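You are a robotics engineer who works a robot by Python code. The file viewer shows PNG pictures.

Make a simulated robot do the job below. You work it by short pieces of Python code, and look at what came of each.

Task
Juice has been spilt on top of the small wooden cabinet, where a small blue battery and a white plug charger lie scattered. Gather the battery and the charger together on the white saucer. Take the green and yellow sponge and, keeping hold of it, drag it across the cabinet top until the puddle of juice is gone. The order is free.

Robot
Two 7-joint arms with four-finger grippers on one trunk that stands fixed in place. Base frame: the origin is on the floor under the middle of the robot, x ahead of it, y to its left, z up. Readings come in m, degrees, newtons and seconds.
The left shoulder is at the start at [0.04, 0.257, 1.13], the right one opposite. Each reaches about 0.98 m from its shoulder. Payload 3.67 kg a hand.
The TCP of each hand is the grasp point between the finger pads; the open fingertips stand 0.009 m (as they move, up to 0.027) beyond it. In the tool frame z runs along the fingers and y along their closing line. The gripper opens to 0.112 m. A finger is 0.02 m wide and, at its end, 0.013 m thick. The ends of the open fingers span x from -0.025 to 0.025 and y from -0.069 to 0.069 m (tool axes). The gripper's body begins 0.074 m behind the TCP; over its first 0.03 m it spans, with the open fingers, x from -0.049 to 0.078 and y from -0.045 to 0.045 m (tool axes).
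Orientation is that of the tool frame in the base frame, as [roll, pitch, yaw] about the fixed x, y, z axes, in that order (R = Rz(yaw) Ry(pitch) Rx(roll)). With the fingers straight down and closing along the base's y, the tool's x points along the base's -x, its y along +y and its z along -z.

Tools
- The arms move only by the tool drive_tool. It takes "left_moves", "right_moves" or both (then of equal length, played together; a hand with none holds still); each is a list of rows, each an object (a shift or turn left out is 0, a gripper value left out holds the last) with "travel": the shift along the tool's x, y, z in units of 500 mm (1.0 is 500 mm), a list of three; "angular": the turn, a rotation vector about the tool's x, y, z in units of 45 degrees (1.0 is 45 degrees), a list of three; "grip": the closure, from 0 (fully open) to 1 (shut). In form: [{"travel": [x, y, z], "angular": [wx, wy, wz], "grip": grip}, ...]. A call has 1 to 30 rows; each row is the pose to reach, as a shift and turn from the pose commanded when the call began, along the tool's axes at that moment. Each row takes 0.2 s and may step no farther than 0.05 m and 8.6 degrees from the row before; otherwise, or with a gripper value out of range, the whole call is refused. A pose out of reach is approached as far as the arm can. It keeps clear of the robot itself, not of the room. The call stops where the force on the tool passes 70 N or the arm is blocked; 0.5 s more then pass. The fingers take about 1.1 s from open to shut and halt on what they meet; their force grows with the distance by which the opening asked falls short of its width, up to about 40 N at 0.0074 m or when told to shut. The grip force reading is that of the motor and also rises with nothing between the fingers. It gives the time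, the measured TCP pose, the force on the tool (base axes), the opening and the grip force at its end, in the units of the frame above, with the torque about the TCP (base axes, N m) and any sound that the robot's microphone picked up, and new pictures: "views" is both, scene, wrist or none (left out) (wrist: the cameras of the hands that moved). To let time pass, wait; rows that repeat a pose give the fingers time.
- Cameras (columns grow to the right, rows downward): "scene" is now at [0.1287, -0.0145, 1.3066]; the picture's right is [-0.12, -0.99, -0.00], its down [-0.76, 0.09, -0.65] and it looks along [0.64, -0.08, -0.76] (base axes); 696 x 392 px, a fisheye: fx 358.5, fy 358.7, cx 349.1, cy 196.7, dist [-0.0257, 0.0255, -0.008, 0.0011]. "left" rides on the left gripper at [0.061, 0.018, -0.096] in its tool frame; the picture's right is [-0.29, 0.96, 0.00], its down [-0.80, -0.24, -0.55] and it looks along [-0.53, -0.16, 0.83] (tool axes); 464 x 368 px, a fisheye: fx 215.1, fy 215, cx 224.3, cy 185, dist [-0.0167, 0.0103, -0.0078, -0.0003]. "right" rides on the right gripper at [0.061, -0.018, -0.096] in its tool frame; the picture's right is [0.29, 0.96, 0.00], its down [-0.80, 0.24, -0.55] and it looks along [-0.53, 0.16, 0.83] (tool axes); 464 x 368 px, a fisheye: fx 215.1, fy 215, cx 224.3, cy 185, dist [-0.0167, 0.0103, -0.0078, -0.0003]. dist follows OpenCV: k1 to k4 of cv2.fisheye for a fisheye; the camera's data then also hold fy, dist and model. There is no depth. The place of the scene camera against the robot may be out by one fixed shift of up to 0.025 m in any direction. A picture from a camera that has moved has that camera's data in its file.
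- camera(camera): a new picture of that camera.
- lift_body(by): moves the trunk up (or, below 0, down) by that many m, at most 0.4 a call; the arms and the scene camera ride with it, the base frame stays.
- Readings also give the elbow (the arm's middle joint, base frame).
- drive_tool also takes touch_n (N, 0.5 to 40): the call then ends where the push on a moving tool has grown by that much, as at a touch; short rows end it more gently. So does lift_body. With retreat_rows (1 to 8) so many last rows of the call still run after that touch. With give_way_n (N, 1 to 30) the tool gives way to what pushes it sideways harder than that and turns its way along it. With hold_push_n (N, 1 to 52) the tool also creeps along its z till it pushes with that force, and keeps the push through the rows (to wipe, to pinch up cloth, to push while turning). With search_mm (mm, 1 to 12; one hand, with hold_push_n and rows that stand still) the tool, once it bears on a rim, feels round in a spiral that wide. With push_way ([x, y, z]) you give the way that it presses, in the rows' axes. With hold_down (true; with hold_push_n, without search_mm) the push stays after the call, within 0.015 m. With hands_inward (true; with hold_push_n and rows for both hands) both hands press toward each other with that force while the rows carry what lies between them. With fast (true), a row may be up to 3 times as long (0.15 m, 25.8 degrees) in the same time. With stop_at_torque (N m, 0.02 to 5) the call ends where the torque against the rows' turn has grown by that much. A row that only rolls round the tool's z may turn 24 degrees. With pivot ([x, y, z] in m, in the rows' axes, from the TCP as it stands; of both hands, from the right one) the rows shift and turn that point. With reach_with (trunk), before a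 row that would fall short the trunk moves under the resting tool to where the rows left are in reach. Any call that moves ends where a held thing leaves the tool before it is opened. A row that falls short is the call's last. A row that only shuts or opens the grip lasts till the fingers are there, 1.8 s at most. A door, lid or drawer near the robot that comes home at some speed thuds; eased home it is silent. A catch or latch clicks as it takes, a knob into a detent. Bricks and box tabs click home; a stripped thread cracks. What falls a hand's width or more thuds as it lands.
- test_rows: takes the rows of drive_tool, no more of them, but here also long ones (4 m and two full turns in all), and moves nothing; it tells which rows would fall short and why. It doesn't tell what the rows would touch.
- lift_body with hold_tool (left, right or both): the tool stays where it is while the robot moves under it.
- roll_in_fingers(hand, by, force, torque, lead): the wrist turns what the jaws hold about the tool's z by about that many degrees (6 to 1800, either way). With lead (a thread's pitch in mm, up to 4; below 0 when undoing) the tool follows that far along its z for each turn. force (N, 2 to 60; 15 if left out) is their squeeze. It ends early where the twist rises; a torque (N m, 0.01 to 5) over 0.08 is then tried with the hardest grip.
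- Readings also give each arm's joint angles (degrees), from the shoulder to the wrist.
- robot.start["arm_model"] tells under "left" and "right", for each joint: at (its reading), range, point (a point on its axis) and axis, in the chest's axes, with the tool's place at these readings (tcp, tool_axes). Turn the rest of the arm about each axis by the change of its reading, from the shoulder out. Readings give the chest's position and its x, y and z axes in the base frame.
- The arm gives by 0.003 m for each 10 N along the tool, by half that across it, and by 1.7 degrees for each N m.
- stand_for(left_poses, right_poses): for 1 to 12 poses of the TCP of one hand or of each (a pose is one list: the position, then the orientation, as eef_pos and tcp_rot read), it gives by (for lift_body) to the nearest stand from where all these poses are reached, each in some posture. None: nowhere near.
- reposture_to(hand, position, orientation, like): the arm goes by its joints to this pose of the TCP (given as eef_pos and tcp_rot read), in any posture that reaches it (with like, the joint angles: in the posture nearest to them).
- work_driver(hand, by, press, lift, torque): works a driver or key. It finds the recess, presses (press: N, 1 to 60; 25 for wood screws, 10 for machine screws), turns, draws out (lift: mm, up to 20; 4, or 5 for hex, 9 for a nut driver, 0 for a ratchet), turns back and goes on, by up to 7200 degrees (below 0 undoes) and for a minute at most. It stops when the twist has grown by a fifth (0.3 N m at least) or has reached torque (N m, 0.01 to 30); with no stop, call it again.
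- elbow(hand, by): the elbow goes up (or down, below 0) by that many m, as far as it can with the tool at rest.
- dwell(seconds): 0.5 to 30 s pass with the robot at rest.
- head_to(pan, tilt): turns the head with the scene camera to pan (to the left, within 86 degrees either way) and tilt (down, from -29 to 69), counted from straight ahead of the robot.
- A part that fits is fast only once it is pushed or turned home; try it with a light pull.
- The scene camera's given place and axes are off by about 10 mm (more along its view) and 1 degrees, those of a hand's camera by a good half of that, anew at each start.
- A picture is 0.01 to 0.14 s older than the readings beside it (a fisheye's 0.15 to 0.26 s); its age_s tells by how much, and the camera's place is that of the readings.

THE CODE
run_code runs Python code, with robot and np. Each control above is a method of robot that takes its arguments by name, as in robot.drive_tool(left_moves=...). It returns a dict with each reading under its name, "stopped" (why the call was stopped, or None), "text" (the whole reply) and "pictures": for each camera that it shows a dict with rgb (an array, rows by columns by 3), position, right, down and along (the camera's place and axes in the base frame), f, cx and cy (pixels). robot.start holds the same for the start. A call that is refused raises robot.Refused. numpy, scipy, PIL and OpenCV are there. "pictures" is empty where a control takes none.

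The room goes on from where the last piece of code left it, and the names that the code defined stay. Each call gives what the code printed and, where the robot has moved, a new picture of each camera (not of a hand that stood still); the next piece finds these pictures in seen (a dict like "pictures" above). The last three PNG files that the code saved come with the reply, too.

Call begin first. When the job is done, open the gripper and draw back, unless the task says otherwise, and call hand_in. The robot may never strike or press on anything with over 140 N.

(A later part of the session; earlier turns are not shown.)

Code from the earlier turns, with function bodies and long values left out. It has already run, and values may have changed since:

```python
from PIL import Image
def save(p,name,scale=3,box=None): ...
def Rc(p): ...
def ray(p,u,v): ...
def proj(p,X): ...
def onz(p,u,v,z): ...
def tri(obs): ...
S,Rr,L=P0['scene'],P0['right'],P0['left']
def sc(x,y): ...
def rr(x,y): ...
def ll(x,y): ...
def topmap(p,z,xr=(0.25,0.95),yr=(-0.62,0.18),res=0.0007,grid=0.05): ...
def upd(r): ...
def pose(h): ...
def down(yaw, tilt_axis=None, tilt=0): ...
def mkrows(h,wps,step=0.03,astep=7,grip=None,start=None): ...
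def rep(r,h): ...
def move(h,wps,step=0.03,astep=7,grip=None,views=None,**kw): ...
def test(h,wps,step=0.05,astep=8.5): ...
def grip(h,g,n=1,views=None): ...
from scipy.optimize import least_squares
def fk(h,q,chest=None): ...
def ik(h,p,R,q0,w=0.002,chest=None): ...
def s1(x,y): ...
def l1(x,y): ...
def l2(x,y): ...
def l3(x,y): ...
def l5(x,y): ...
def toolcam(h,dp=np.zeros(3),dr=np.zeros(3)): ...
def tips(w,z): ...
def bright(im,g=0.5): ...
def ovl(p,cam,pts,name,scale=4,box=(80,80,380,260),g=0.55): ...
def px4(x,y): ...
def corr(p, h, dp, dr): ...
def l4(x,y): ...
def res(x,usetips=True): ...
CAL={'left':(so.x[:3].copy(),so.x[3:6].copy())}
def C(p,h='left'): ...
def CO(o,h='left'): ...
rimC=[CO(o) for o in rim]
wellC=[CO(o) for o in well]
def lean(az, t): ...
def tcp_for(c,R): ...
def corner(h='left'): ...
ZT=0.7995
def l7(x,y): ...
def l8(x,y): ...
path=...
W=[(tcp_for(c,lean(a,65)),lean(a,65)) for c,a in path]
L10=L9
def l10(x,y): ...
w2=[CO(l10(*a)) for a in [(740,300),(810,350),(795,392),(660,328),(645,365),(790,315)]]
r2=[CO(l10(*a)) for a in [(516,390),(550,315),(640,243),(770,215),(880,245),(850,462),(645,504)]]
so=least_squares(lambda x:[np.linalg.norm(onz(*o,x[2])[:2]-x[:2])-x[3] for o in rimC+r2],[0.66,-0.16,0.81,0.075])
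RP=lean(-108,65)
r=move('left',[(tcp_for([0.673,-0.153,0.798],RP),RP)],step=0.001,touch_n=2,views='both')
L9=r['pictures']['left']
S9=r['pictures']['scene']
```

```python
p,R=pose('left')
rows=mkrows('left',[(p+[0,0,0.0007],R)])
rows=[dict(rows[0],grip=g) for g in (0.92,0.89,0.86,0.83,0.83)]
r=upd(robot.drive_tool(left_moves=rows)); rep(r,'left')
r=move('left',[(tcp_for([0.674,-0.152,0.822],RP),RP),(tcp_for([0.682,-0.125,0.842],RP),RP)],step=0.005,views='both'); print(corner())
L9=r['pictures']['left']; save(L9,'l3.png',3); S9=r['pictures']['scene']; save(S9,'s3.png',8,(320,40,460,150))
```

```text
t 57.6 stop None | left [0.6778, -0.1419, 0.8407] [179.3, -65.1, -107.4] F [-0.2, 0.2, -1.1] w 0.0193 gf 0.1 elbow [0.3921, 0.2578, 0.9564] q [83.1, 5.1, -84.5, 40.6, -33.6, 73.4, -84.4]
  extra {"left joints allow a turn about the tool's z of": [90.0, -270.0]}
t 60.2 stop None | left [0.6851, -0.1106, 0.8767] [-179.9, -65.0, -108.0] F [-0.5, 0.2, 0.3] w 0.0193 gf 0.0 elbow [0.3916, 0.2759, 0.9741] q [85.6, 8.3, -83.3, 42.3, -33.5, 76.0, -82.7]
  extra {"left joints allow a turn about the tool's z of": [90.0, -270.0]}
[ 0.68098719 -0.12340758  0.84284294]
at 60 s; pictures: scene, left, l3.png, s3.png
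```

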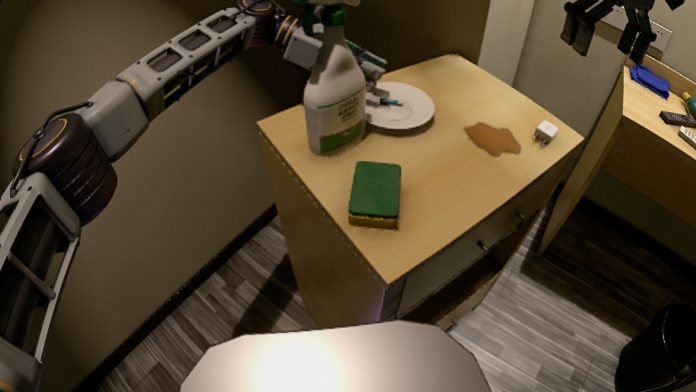

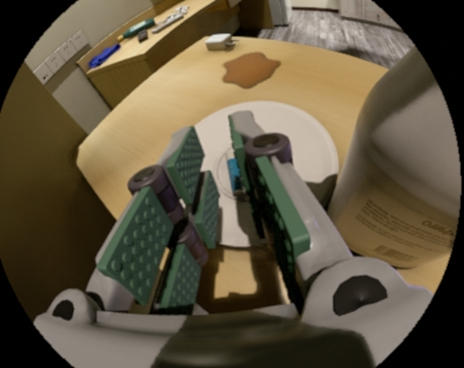

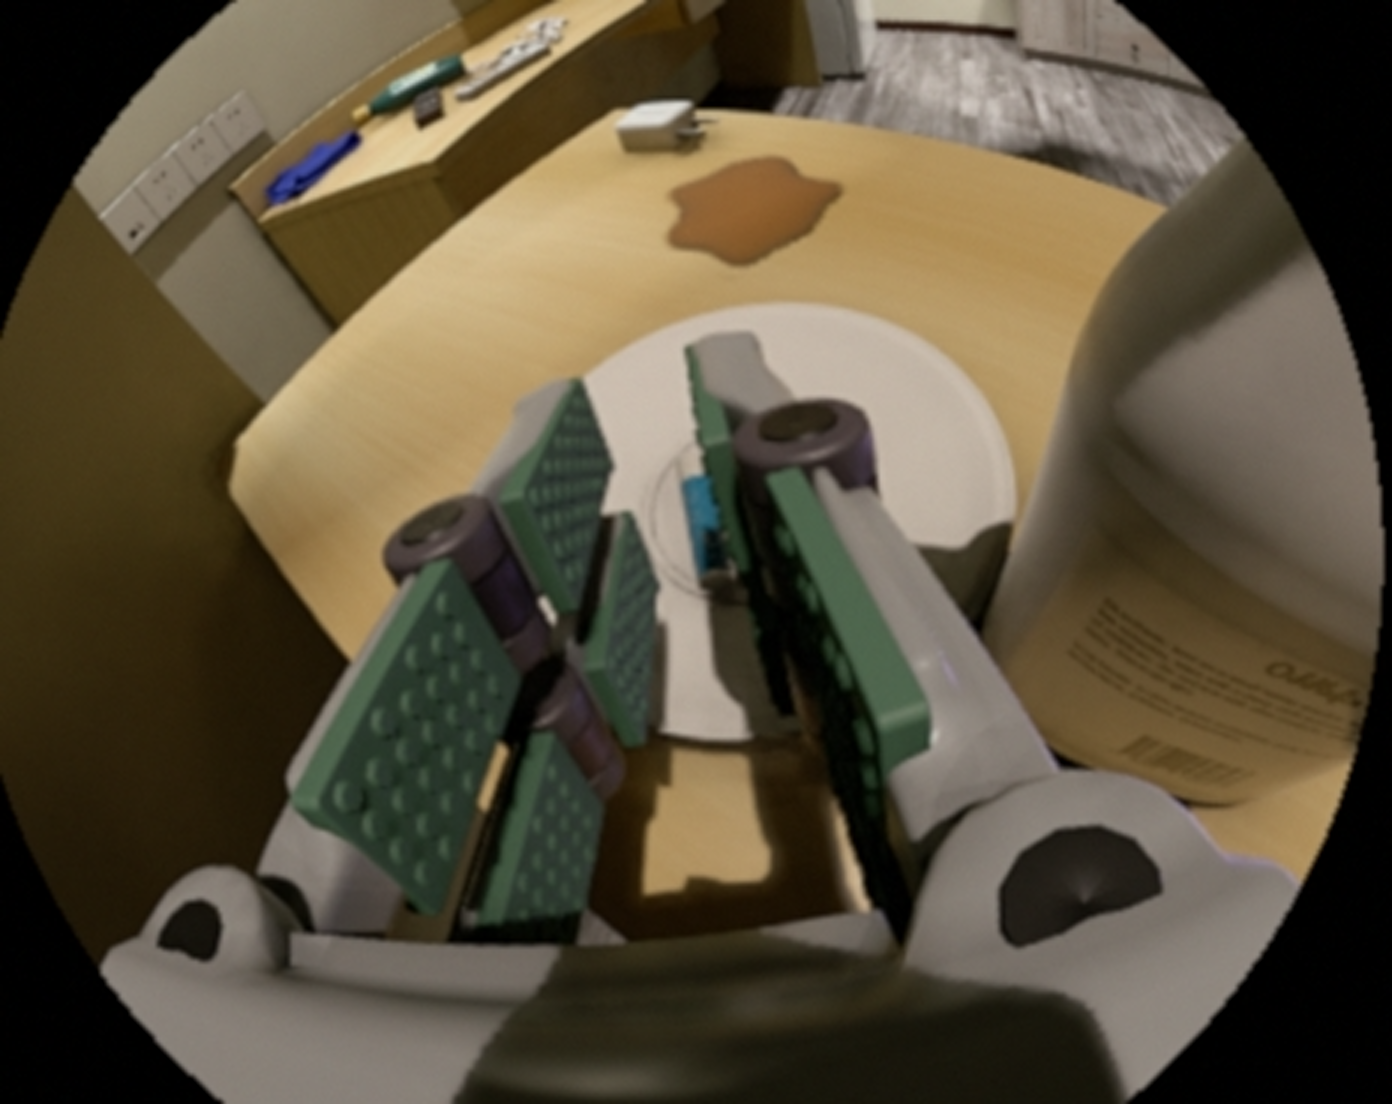

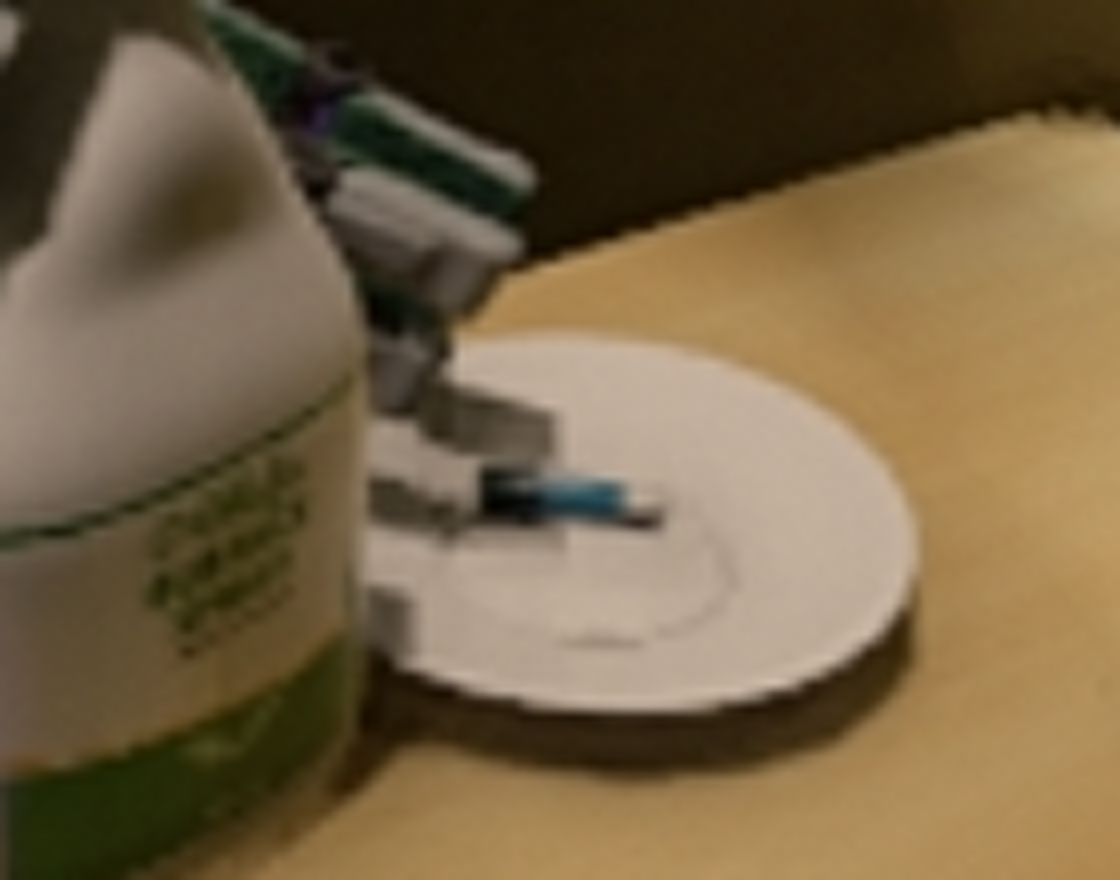

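```python
LS=L9
path=[([0.698,-0.06,0.85],-104),([0.69,0.03,0.86],-95),([0.62,0.20,0.90],-84)]
r=move('left',[(tcp_for(c,lean(a,65)),lean(a,65)) for c,a in path],step=0.02,astep=4)
r=upd(robot.lift_body(by=0.14,hold_tool='both')); rep(r,'left'); rep(r,'right'); print(r['chest position'])
r=move('right',[([0.54,-0.42,0.94],down(0))],step=0.02,views='both')
R1=r['pictures']['right']; save(R1,'r1.png',3); S10=r['pictures']['scene']
ovl(R1,toolcam('right'),tips(0.1115,0.009),'a.png')
```

```text
t 64.8 stop None | left [0.6179, 0.2146, 0.9333] [-179.3, -65.0, -84.8] F [0.0, -0.6, -0.1] w 0.0193 gf 0.0 elbow [0.2213, 0.5581, 0.9876] q [85.5, 64.2, -79.8, 90.7, -33.6, 64.1, -69.6]
  extra {"left joints allow a turn about the tool's z of": [110.0, -270.0]}
t 67.6 stop None | left [0.6185, 0.2134, 0.9334] [-179.3, -64.9, -84.5] F [0.6, -0.4, -0.6] w 0.0193 gf 0.1 elbow [0.2228, 0.554, 1.0901] q [74.7, 62.9, -84.5, 88.3, -31.1, 57.7, -84.5]
t 67.6 stop None | right [0.4957, -0.4241, 1.0319] [180.0, -0.1, -179.9] F [-0.3, -0.4, -0.4] w 0.1115 gf 0.0 elbow [0.1183, -0.57, 1.2802] q [-17.7, 115.5, 21.4, 108.1, 113.7, -84.2, 25.5]
[0.0043, -0.0002, 1.1359]
t 69.9 stop None | right [0.5398, -0.418, 0.9412] [180.0, -0.1, -179.8] F [0.1, 0.4, -0.3] w 0.1115 gf 0.1 elbow [0.1735, -0.5494, 1.2836] q [-34.3, 121.6, 23.7, 102.4, 113.2, -71.1, 24.2]
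  extra {"right joints allow a turn about the tool's z of": [160.0, -200.0]}
at 70 s; pictures: scene, right, left, r1.png, a.png
```

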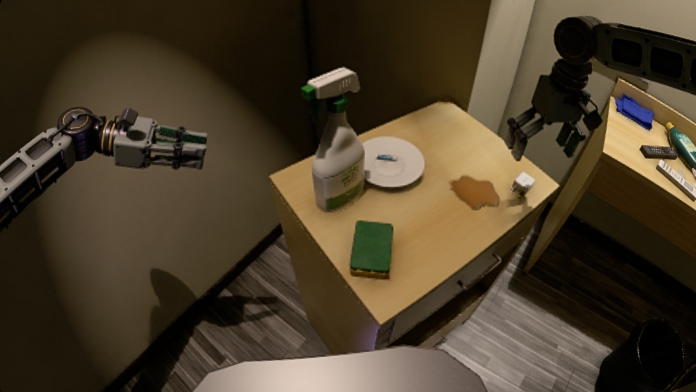

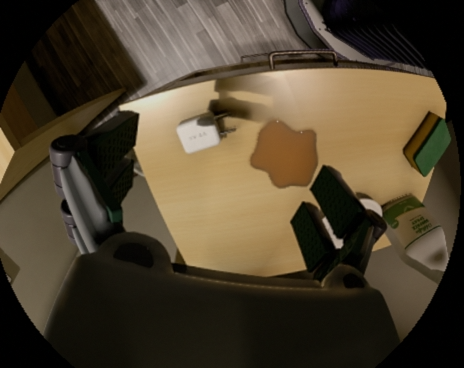

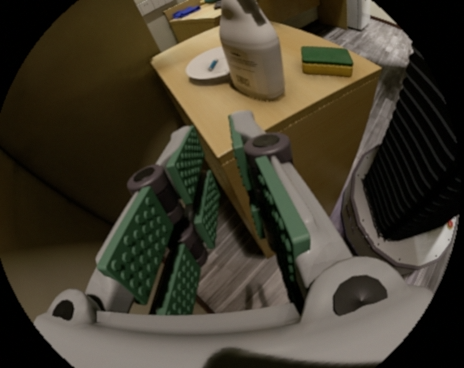

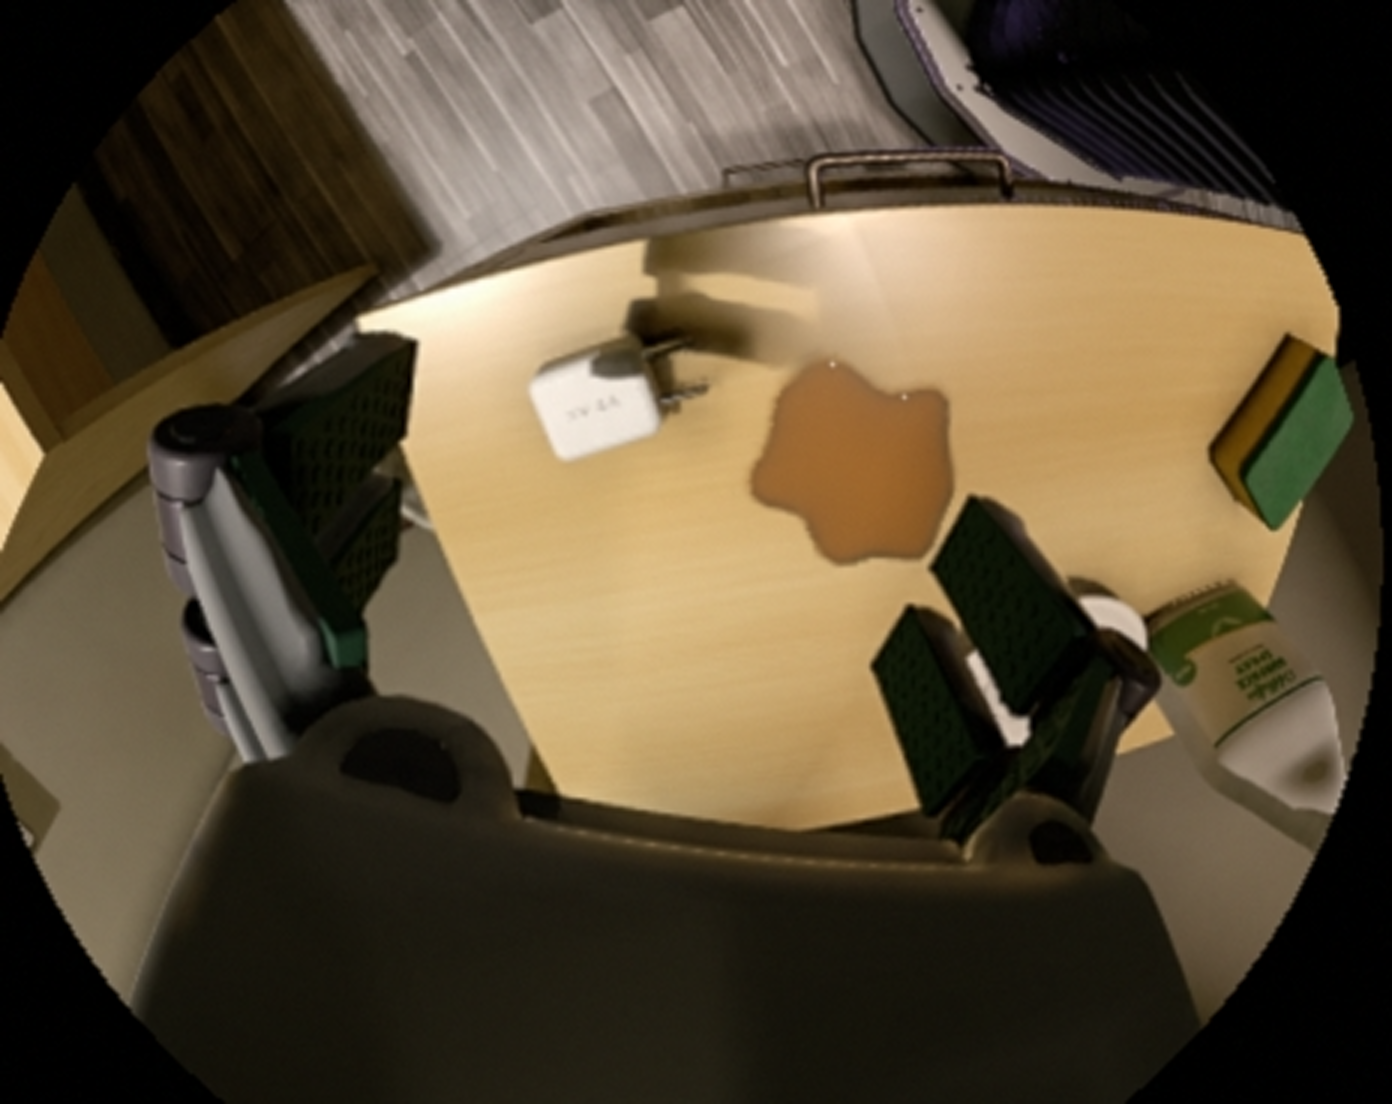

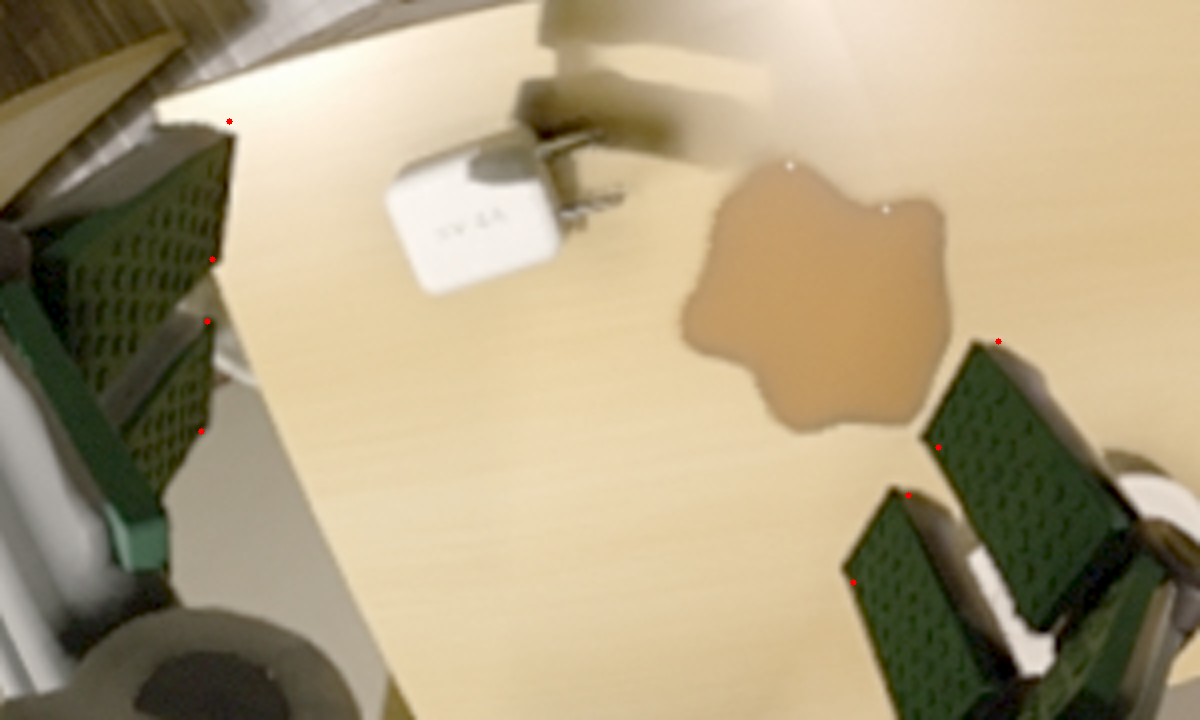

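```python
def r1(x,y): return (R1,(x+.5)/3-.5,(y+.5)/3-.5)
tipR=[(236,135),(218,262),(212,320),(208,425),(975,341),(921,437),(893,488),(843,568)]
featsR={'rc':([rr(430,357),r1(357,319)],0.80),'pud1':([rr(716,480),r1(751,482)],0.80),'pud2':([rr(772,392),r1(828,360)],0.80),
'sp1':([rr(1120,470),r1(1240,470)],None),'sp2':([rr(1160,513),r1(1273,530)],None),'sp3':([rr(1238,417),r1(1355,415)],None),'h1':([rr(768,230),r1(812,162)],None),'h2':([rr(925,214),r1(1000,154)],None),
'ch1':([rr(578,464),r1(565,461)],None),'ch2':([rr(556,410),r1(529,385)],None),'ch3':([rr(648,441),r1(661,428)],None),'desk':([rr(395,285),r1(377,266)],None)}
namesR=list(featsR);X0=np.array([tri(featsR[n][0])[0] for n in namesR])
def resR(x):
    dp,dr=x[:3],x[3:6];o=[]
    for a,b in zip(proj(toolcam('right',dp,dr),tips(0.1115,0.009)),tipR): o+=list(a-np.array(px4(*b)))
    for n,X in zip(namesR,x[6:].reshape(-1,3)):
        for p,u_,v in featsR[n][0]: o+=list(proj(corr(p,'right',dp,dr),X)[0]-[u_,v])
        if featsR[n][1]: o.append((X[2]-featsR[n][1])/0.001)
    return np.array(o+list(dp/0.008*0.5)+list(dr/0.012*0.5))
so=least_squares(resR,np.r_[np.zeros(6),X0.ravel()],loss='soft_l1',x_scale=0.01)
print(so.x[:3].round(4),np.degrees(so.x[3:6]).round(2),np.sqrt(np.mean(so.fun**2)))
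for n,X in zip(namesR,so.x[6:].reshape(-1,3)): print(' ',n,X.round(4))
CAL['right']=(so.x[:3].copy(),so.x[3:6].copy())
def vline(obs):
    A=np.zeros((2,2));b=np.zeros(2)
    for o in obs:
        p,d=ray(*o);d=d[:2]/np.linalg.norm(d[:2]);M=np.eye(2)-np.outer(d,d);A+=M;b+=M@p[:2]
    return np.linalg.solve(A,b).round(3)
print('dark wall edge',vline([sc(900,140),rr(540,730),CO(l10(200,165))]))
print('socket',tri([(S,657,62),CO(l10(305,55))]),'desk corner',tri([(S,603,150),CO(l10(478,118))]),'desk back',tri([(S,617,76),CO(l10(280,142))]))
print('bat',onz(C(LS),700/3,445/3,0.812),onz(C(LS),715/3,575/3,0.812))
```

```text
[ 0.0016 -0.0007 -0.0048] [-0.56  0.38  0.08] 0.39523391110823797
  rc [ 0.5552 -0.5433  0.8   ]
  pud1 [ 0.5848 -0.3679  0.8   ]
  pud2 [ 0.5245 -0.3563  0.8   ]
  sp1 [ 0.4824 -0.1325  0.8284]
  sp2 [ 0.4972 -0.0789  0.8344]
  sp3 [ 0.4089 -0.0582  0.8387]
  h1 [ 0.4441 -0.3726  0.7147]
  h2 [ 0.3927 -0.2747  0.704 ]
  ch1 [ 0.6393 -0.448   0.7141]
  ch2 [ 0.5663 -0.466   0.8047]
  ch3 [ 0.5534 -0.4163  0.8471]
  desk [ 0.6992 -0.844   0.0696]
dark wall edge [ 0.872 -0.431]
socket (array([ 0.9261, -1.2381,  0.9434]), [0.0092, 0.0092]) desk corner (array([ 0.701 , -0.8427,  0.7443]), [0.006, 0.006]) desk back (array([ 1.0148, -1.1464,  0.8225]), [0.0021, 0.0021])
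bat [ 0.66183995 -0.18374656  0.812     ] [ 0.67806389 -0.14077548  0.812     ]
at 70 s; pictures: none, as the robot has not moved
```

```python
def leanb(phi,t): return lean(phi+180,-t)   # fingers point toward phi, camera on the low, back side
RC=leanb(122,13)
test('right',[([0.57,-0.455,0.90],RC)])
r=move('right',[([0.57,-0.455,0.90],RC)],astep=7,grip=0.35,views='both')
R2=r['pictures']['right']; save(R2,'r1.png',3)
ims=[topmap(C(p,'right'),0.825,(0.50,0.62),(-0.50,-0.38),0.0002,0.01) for p in (R1,R2)]
Image.fromarray(np.hstack(ims)).save('m.png')
```

```text
every row is in reach
t 74.0 stop None | right [0.5685, -0.4559, 0.9016] [-179.9, 13.1, -57.8] F [-0.3, -0.2, -0.2] w 0.0728 gf 0.0 elbow [0.2087, -0.5516, 1.231] q [-53.4, 119.3, 37.0, 84.7, 122.2, -76.8, -112.5]
  extra {"right joints allow a turn about the tool's z of": [300.0, -60.0]}
at 74 s; pictures: scene, right, r1.png, m.png
```

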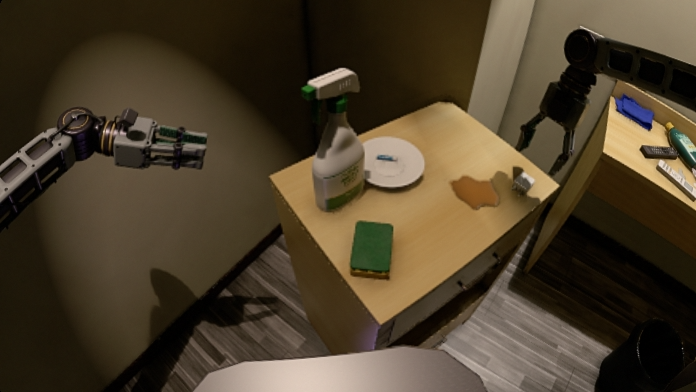

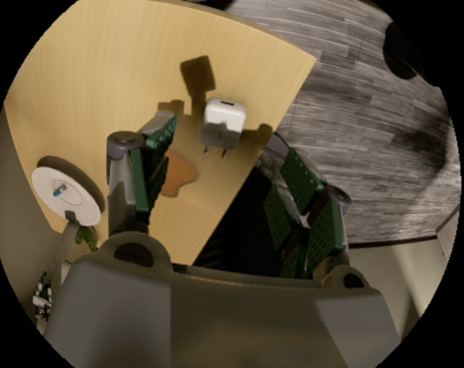

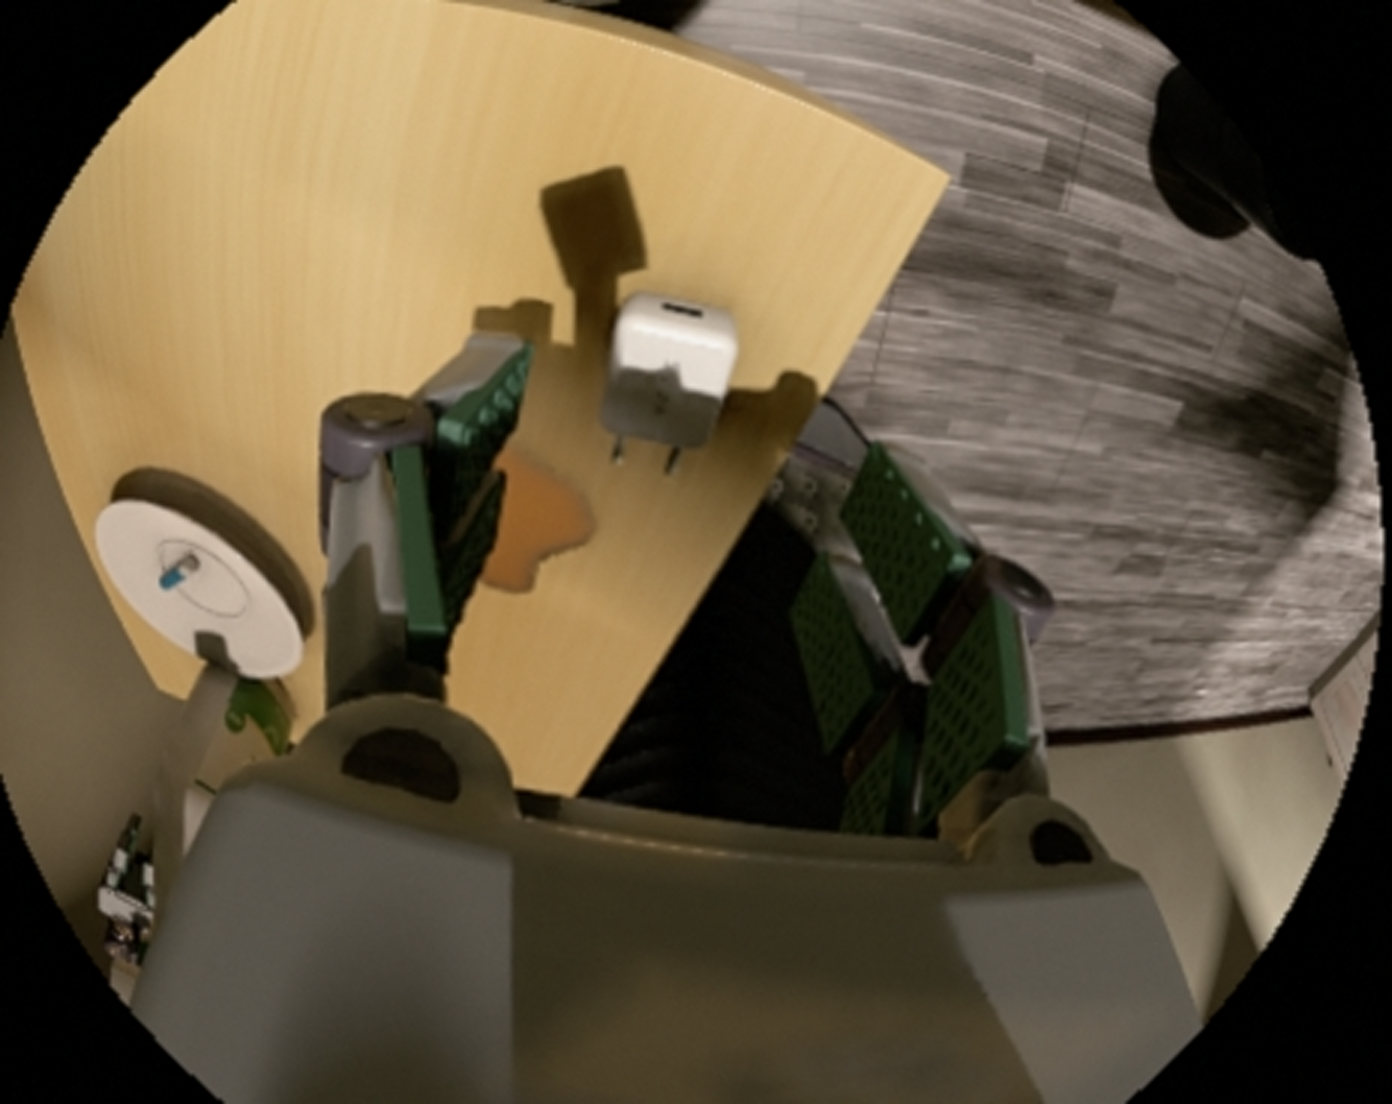

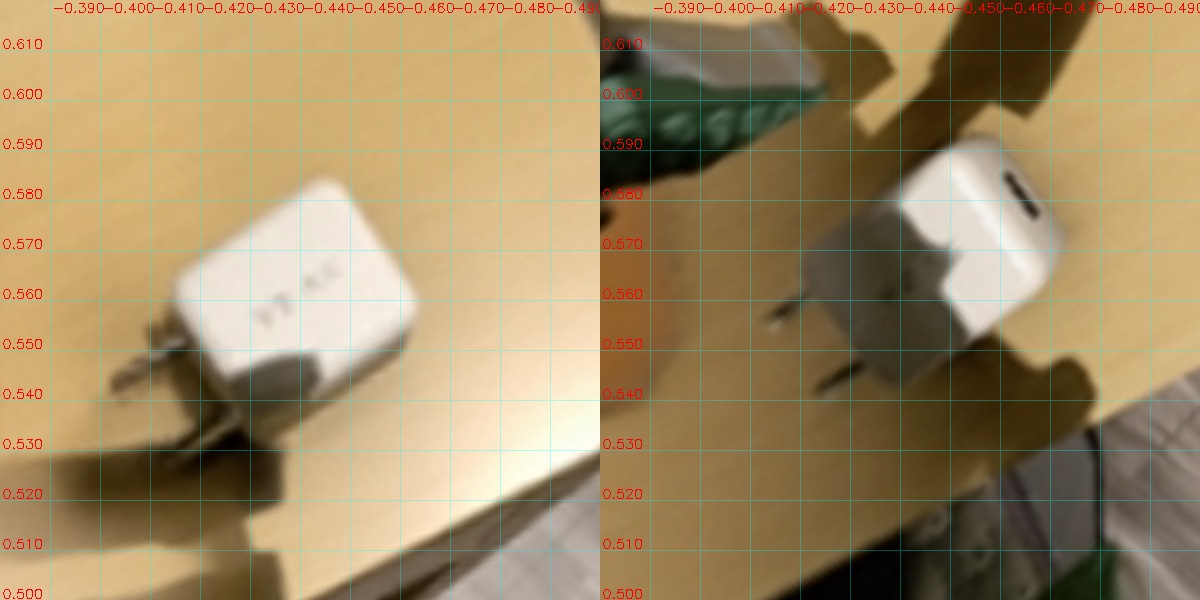

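```python
def r2(x,y): return (R2,(x+.5)/3-.5,(y+.5)/3-.5)
featsR={'rc':([rr(430,357),r1(357,319),r2(950,177)],0.80),'pud2':([rr(772,392),r1(828,360),r2(593,528)],0.80),'pud3':([rr(855,407),r1(943,393),r2(527,590)],0.80),
'txt':([rr(601,427),r1(593,408),r2(666,391)],None),'pr1':([r1(708,387),r2(616,463)],None),'pr2':([r1(693,342),r2(668,472)],None),
'sp1':([rr(1120,470),r1(1240,470)],None),'sp2':([rr(1160,513),r1(1273,530)],None),'desk':([rr(395,285),r1(377,266)],None)}
namesR=list(featsR);X0=np.array([tri(featsR[n][0])[0] for n in namesR])
so=least_squares(resR,np.r_[np.zeros(6),X0.ravel()],loss='soft_l1',x_scale=0.01)
print(so.x[:3].round(4),np.degrees(so.x[3:6]).round(2),np.sqrt(np.mean(so.fun**2)))
for n,X in zip(namesR,so.x[6:].reshape(-1,3)): print(' ',n,X.round(4))
CAL['right']=(so.x[:3].copy(),so.x[3:6].copy())
ims=[topmap(C(p,'right'),0.824,(0.50,0.62),(-0.50,-0.38),0.0002,0.01) for p in (R1,R2)]
Image.fromarray(np.hstack(ims)).save('m.png')
save(LS,'l3.png',14,(195,22,250,62))
```

```text
[ 0.0032  0.0019 -0.0046] [ 0.42 -0.35  0.48] 0.7396476676173611
  rc [ 0.5591 -0.5467  0.7994]
  pud2 [ 0.5266 -0.3603  0.7998]
  pud3 [ 0.5204 -0.309   0.8003]
  txt [ 0.5639 -0.4415  0.8232]
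  pr1 [ 0.5483 -0.4016  0.81  ]
  pr2 [ 0.5332 -0.4122  0.8088]
  sp1 [ 0.4856 -0.1402  0.828 ]
  sp2 [ 0.5006 -0.0867  0.8325]
  desk [ 0.7172 -0.8768  0.041 ]
at 74 s; pictures: m.png, l3.png
```

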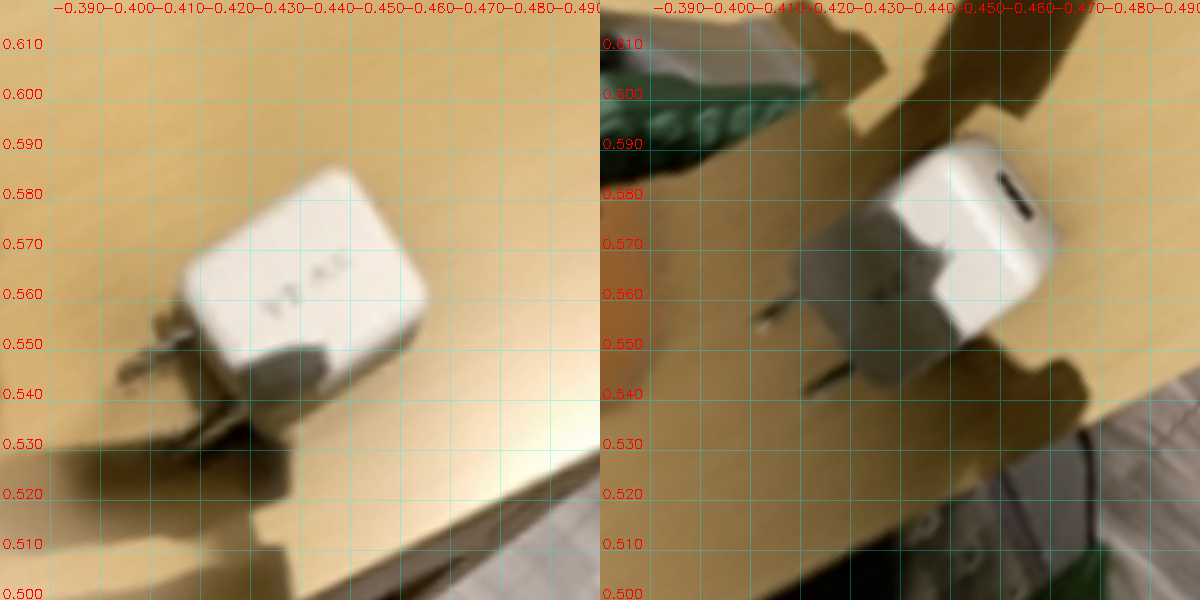

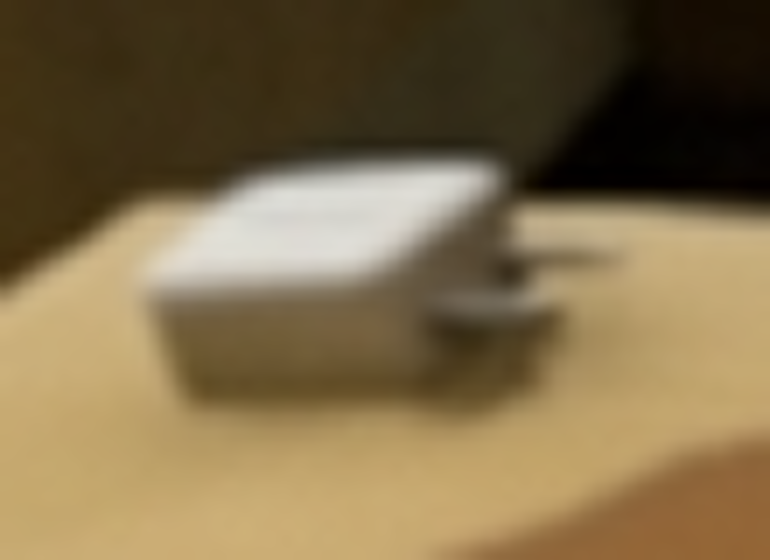

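```python
CB=np.array([0.025,0,0.026])
def uvec(a): return np.array([np.cos(np.radians(a)),np.sin(np.radians(a)),0])
def ch_tcp(c,phi,zbase,t=13):
    R=leanb(phi,t); k=np.array([c[0],c[1],zbase+0.0105])-0.019*uvec(phi); return k-R.apply(CB),R
def chpos(phi):
    p,R=pose('right'); return (p+R.apply(CB)+0.019*uvec(phi)-[0,0,0.0105]).round(4)
g,RC=ch_tcp([0.5645,-0.4417],125.5,ZT)
r=move('right',[(g+[0,0,0.03],RC)],step=0.015,grip=0.48,views='wrist'); print(chpos(125.5))
R3=r['pictures']['right']; save(R3,'r1.png',4,(100,60,340,260))
Image.fromarray(topmap(C(R3,'right'),0.8225,(0.50,0.62),(-0.50,-0.38),0.0002,0.01)).save('m.png')
```

```text
t 75.1 stop None | right [0.5658, -0.442, 0.8718] [-179.8, 13.0, -55.0] F [0.2, -1.0, 0.4] w 0.058 gf 0.0 elbow [0.2204, -0.5453, 1.2317] q [-54.8, 121.6, 33.9, 85.7, 123.7, -72.2, -115.1]
  extra {"right joints allow a turn about the tool's z of": [300.0, -60.0]}
[ 0.5655 -0.4416  0.8303]
at 75 s; pictures: scene, right, r1.png, m.png
```

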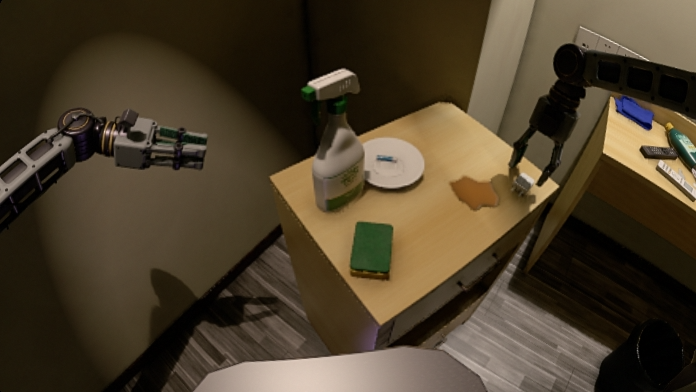

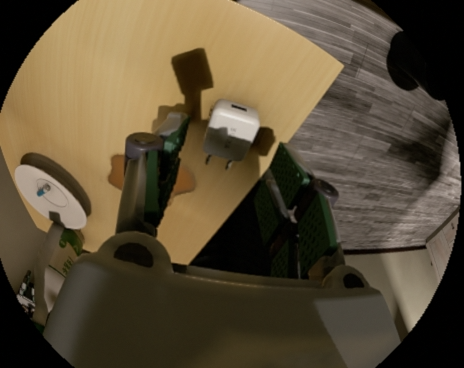

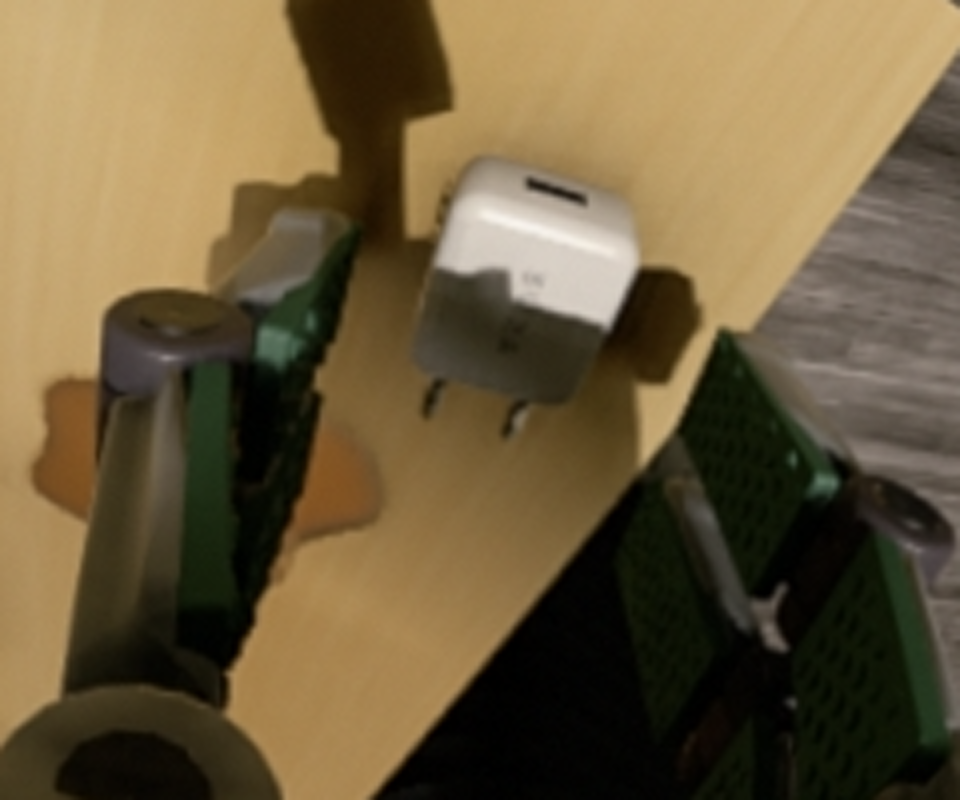

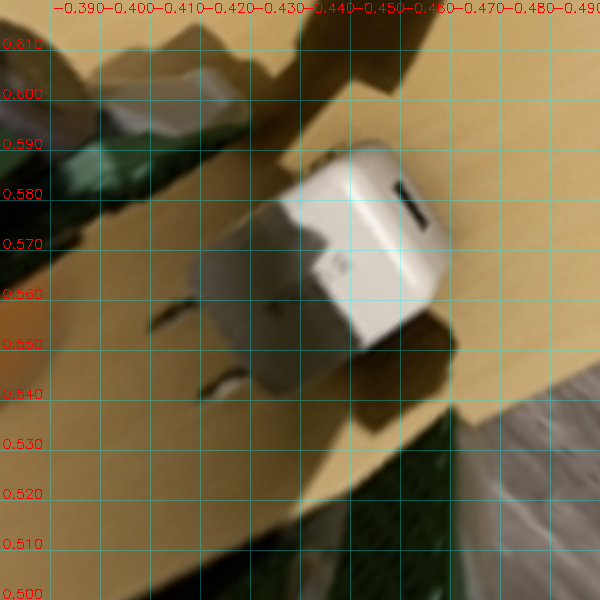

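```python
g,RC=ch_tcp([0.5640,-0.4412],125.5,ZT)
r=move('right',[(g,RC)],step=0.005,touch_n=3); print(chpos(125.5))
r=upd(robot.drive_tool(right_moves=[{'grip':x} for x in (0.55,0.62,0.67,0.71,0.75,0.78,0.78)],views='wrist')); rep(r,'right'); print(chpos(125.5))
save(r['pictures']['right'],'r1.png',4,(100,60,340,260))
r=move('right',[(g+[0,0,0.025],RC)],step=0.006,views='both'); print(chpos(125.5))
save(r['pictures']['right'],'r2.png',4,(100,60,340,260)); save(r['pictures']['scene'],'s3.png',8,(470,110,590,220))
```

```text
t 76.8 stop None | right [0.5656, -0.4419, 0.8405] [-180.0, 12.9, -54.8] F [0.5, 0.2, -0.5] w 0.058 gf 0.2 elbow [0.2293, -0.5442, 1.2216] q [-58.5, 122.5, 33.9, 84.9, 123.6, -69.2, -116.1]
  extra {"right joints allow a turn about the tool's z of": [300.0, -50.0]}
[ 0.5653 -0.4416  0.7991]
t 79.4 stop None | right [0.5658, -0.4422, 0.8408] [179.7, 13.1, -54.7] F [-0.1, 0.8, 0.4] w 0.0361 gf 38.6 elbow [0.2319, -0.543, 1.2223] q [-58.7, 122.6, 34.0, 84.5, 123.9, -69.6, -116.3]
  extra {"right joints allow a turn about the tool's z of": [300.0, -50.0]}
[ 0.5653 -0.4419  0.7993]
t 80.8 stop None | right [0.5639, -0.4429, 0.8651] [180.0, 13.0, -54.3] F [0.3, -0.4, 0.0] w 0.0361 gf 38.4 elbow [0.2216, -0.5471, 1.2316] q [-55.5, 121.6, 34.1, 85.8, 123.3, -72.0, -115.6]
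  extra {"right joints allow a turn about the tool's z of": [300.0, -60.0]}
[ 0.5637 -0.4425  0.8236]
at 81 s; pictures: scene, right, r1.png, r2.png, s3.png
```

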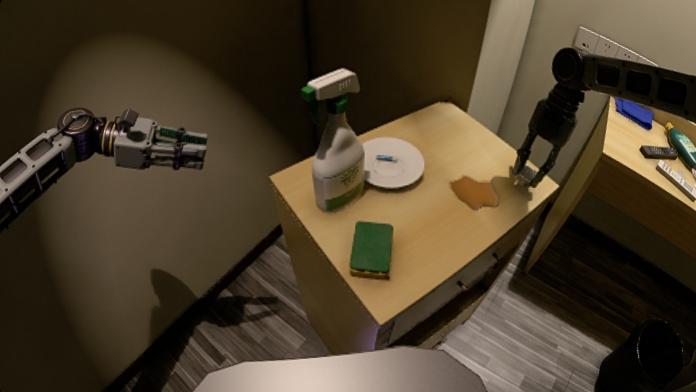

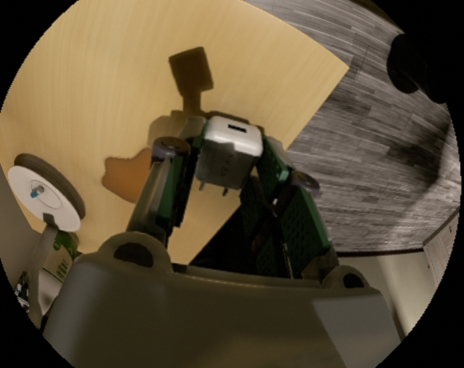

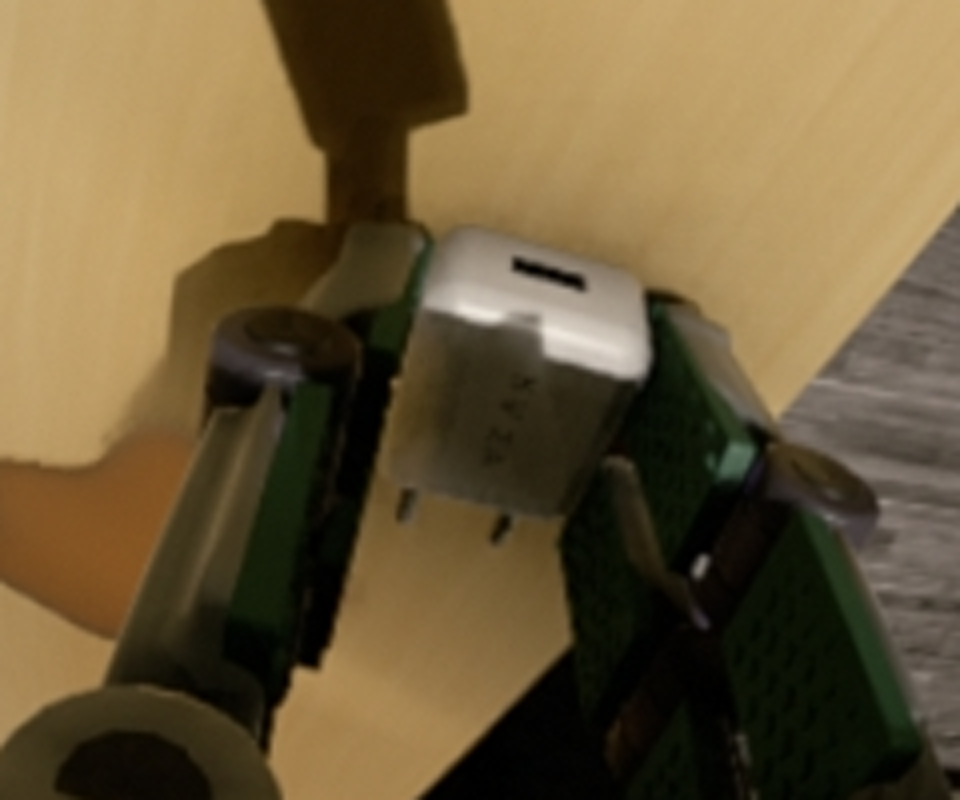

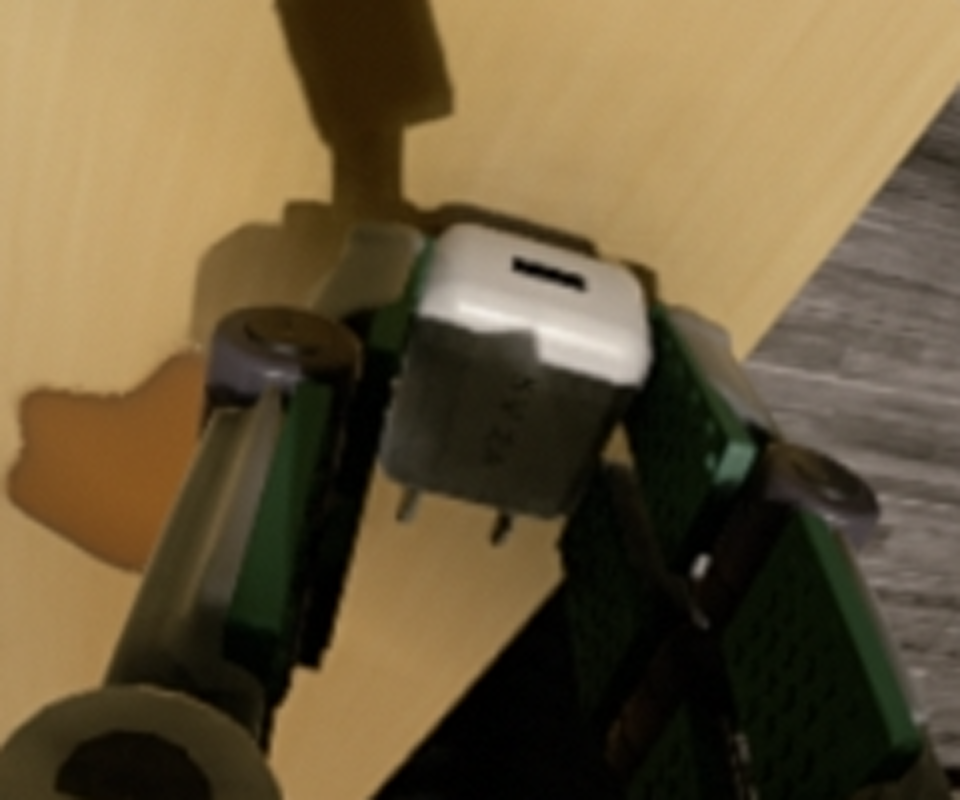

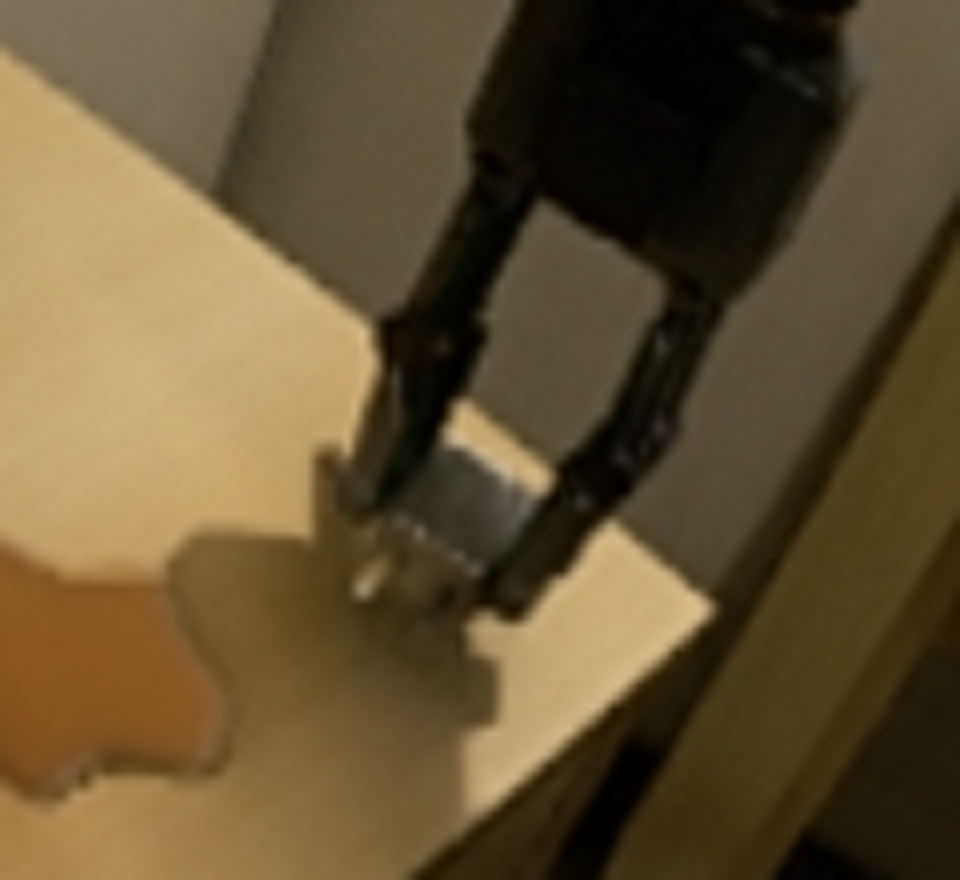

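```python
W=[ch_tcp([0.60,-0.42],120,0.845),ch_tcp([0.655,-0.35],95,0.845),ch_tcp([0.635,-0.23],72,0.845)]
test('right',W+[ch_tcp([0.64,-0.16],72,0.845),ch_tcp([0.64,-0.16],72,0.80)])
r=move('right',W,step=0.016,astep=4,views='both'); print(chpos(72))
R4=r['pictures']['right']; save(R4,'r1.png',3); save(r['pictures']['scene'],'s3.png',4,(270,0,570,230))
Image.fromarray(topmap(C(R4,'right'),0.81,(0.56,0.75),(-0.26,-0.06),0.00025,0.02)).save('m.png')
print(fk('right',r['right_joint angles'])[2][[3,5]])
```

```text
right hand would fall short: row 10 (row 10: joint 1, 2 at its end (1 is at the shoulder); short by 0.012 m and 0.0 degrees; another posture of the arm reaches the last pose; with reach_with the robot looks for a place from which the rows are in reach)
t 85.6 stop None | right [0.6325, -0.2281, 0.8874] [180.0, 12.9, -107.7] F [-0.6, -0.4, -0.1] w 0.0361 gf 38.4 elbow [0.2956, -0.4524, 1.2768] q [-56.1, 142.5, 37.5, 91.3, 129.1, -52.5, -43.7]
  extra {"right joints allow a turn about the tool's z of": [220.0, -130.0]}
[ 0.6327 -0.2277  0.846 ]
[[ 0.2966764  -0.45296398  1.27771441]
 [ 0.61208755 -0.27421788  1.10669441]]
at 86 s; pictures: scene, right, r1.png, s3.png, m.png
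```

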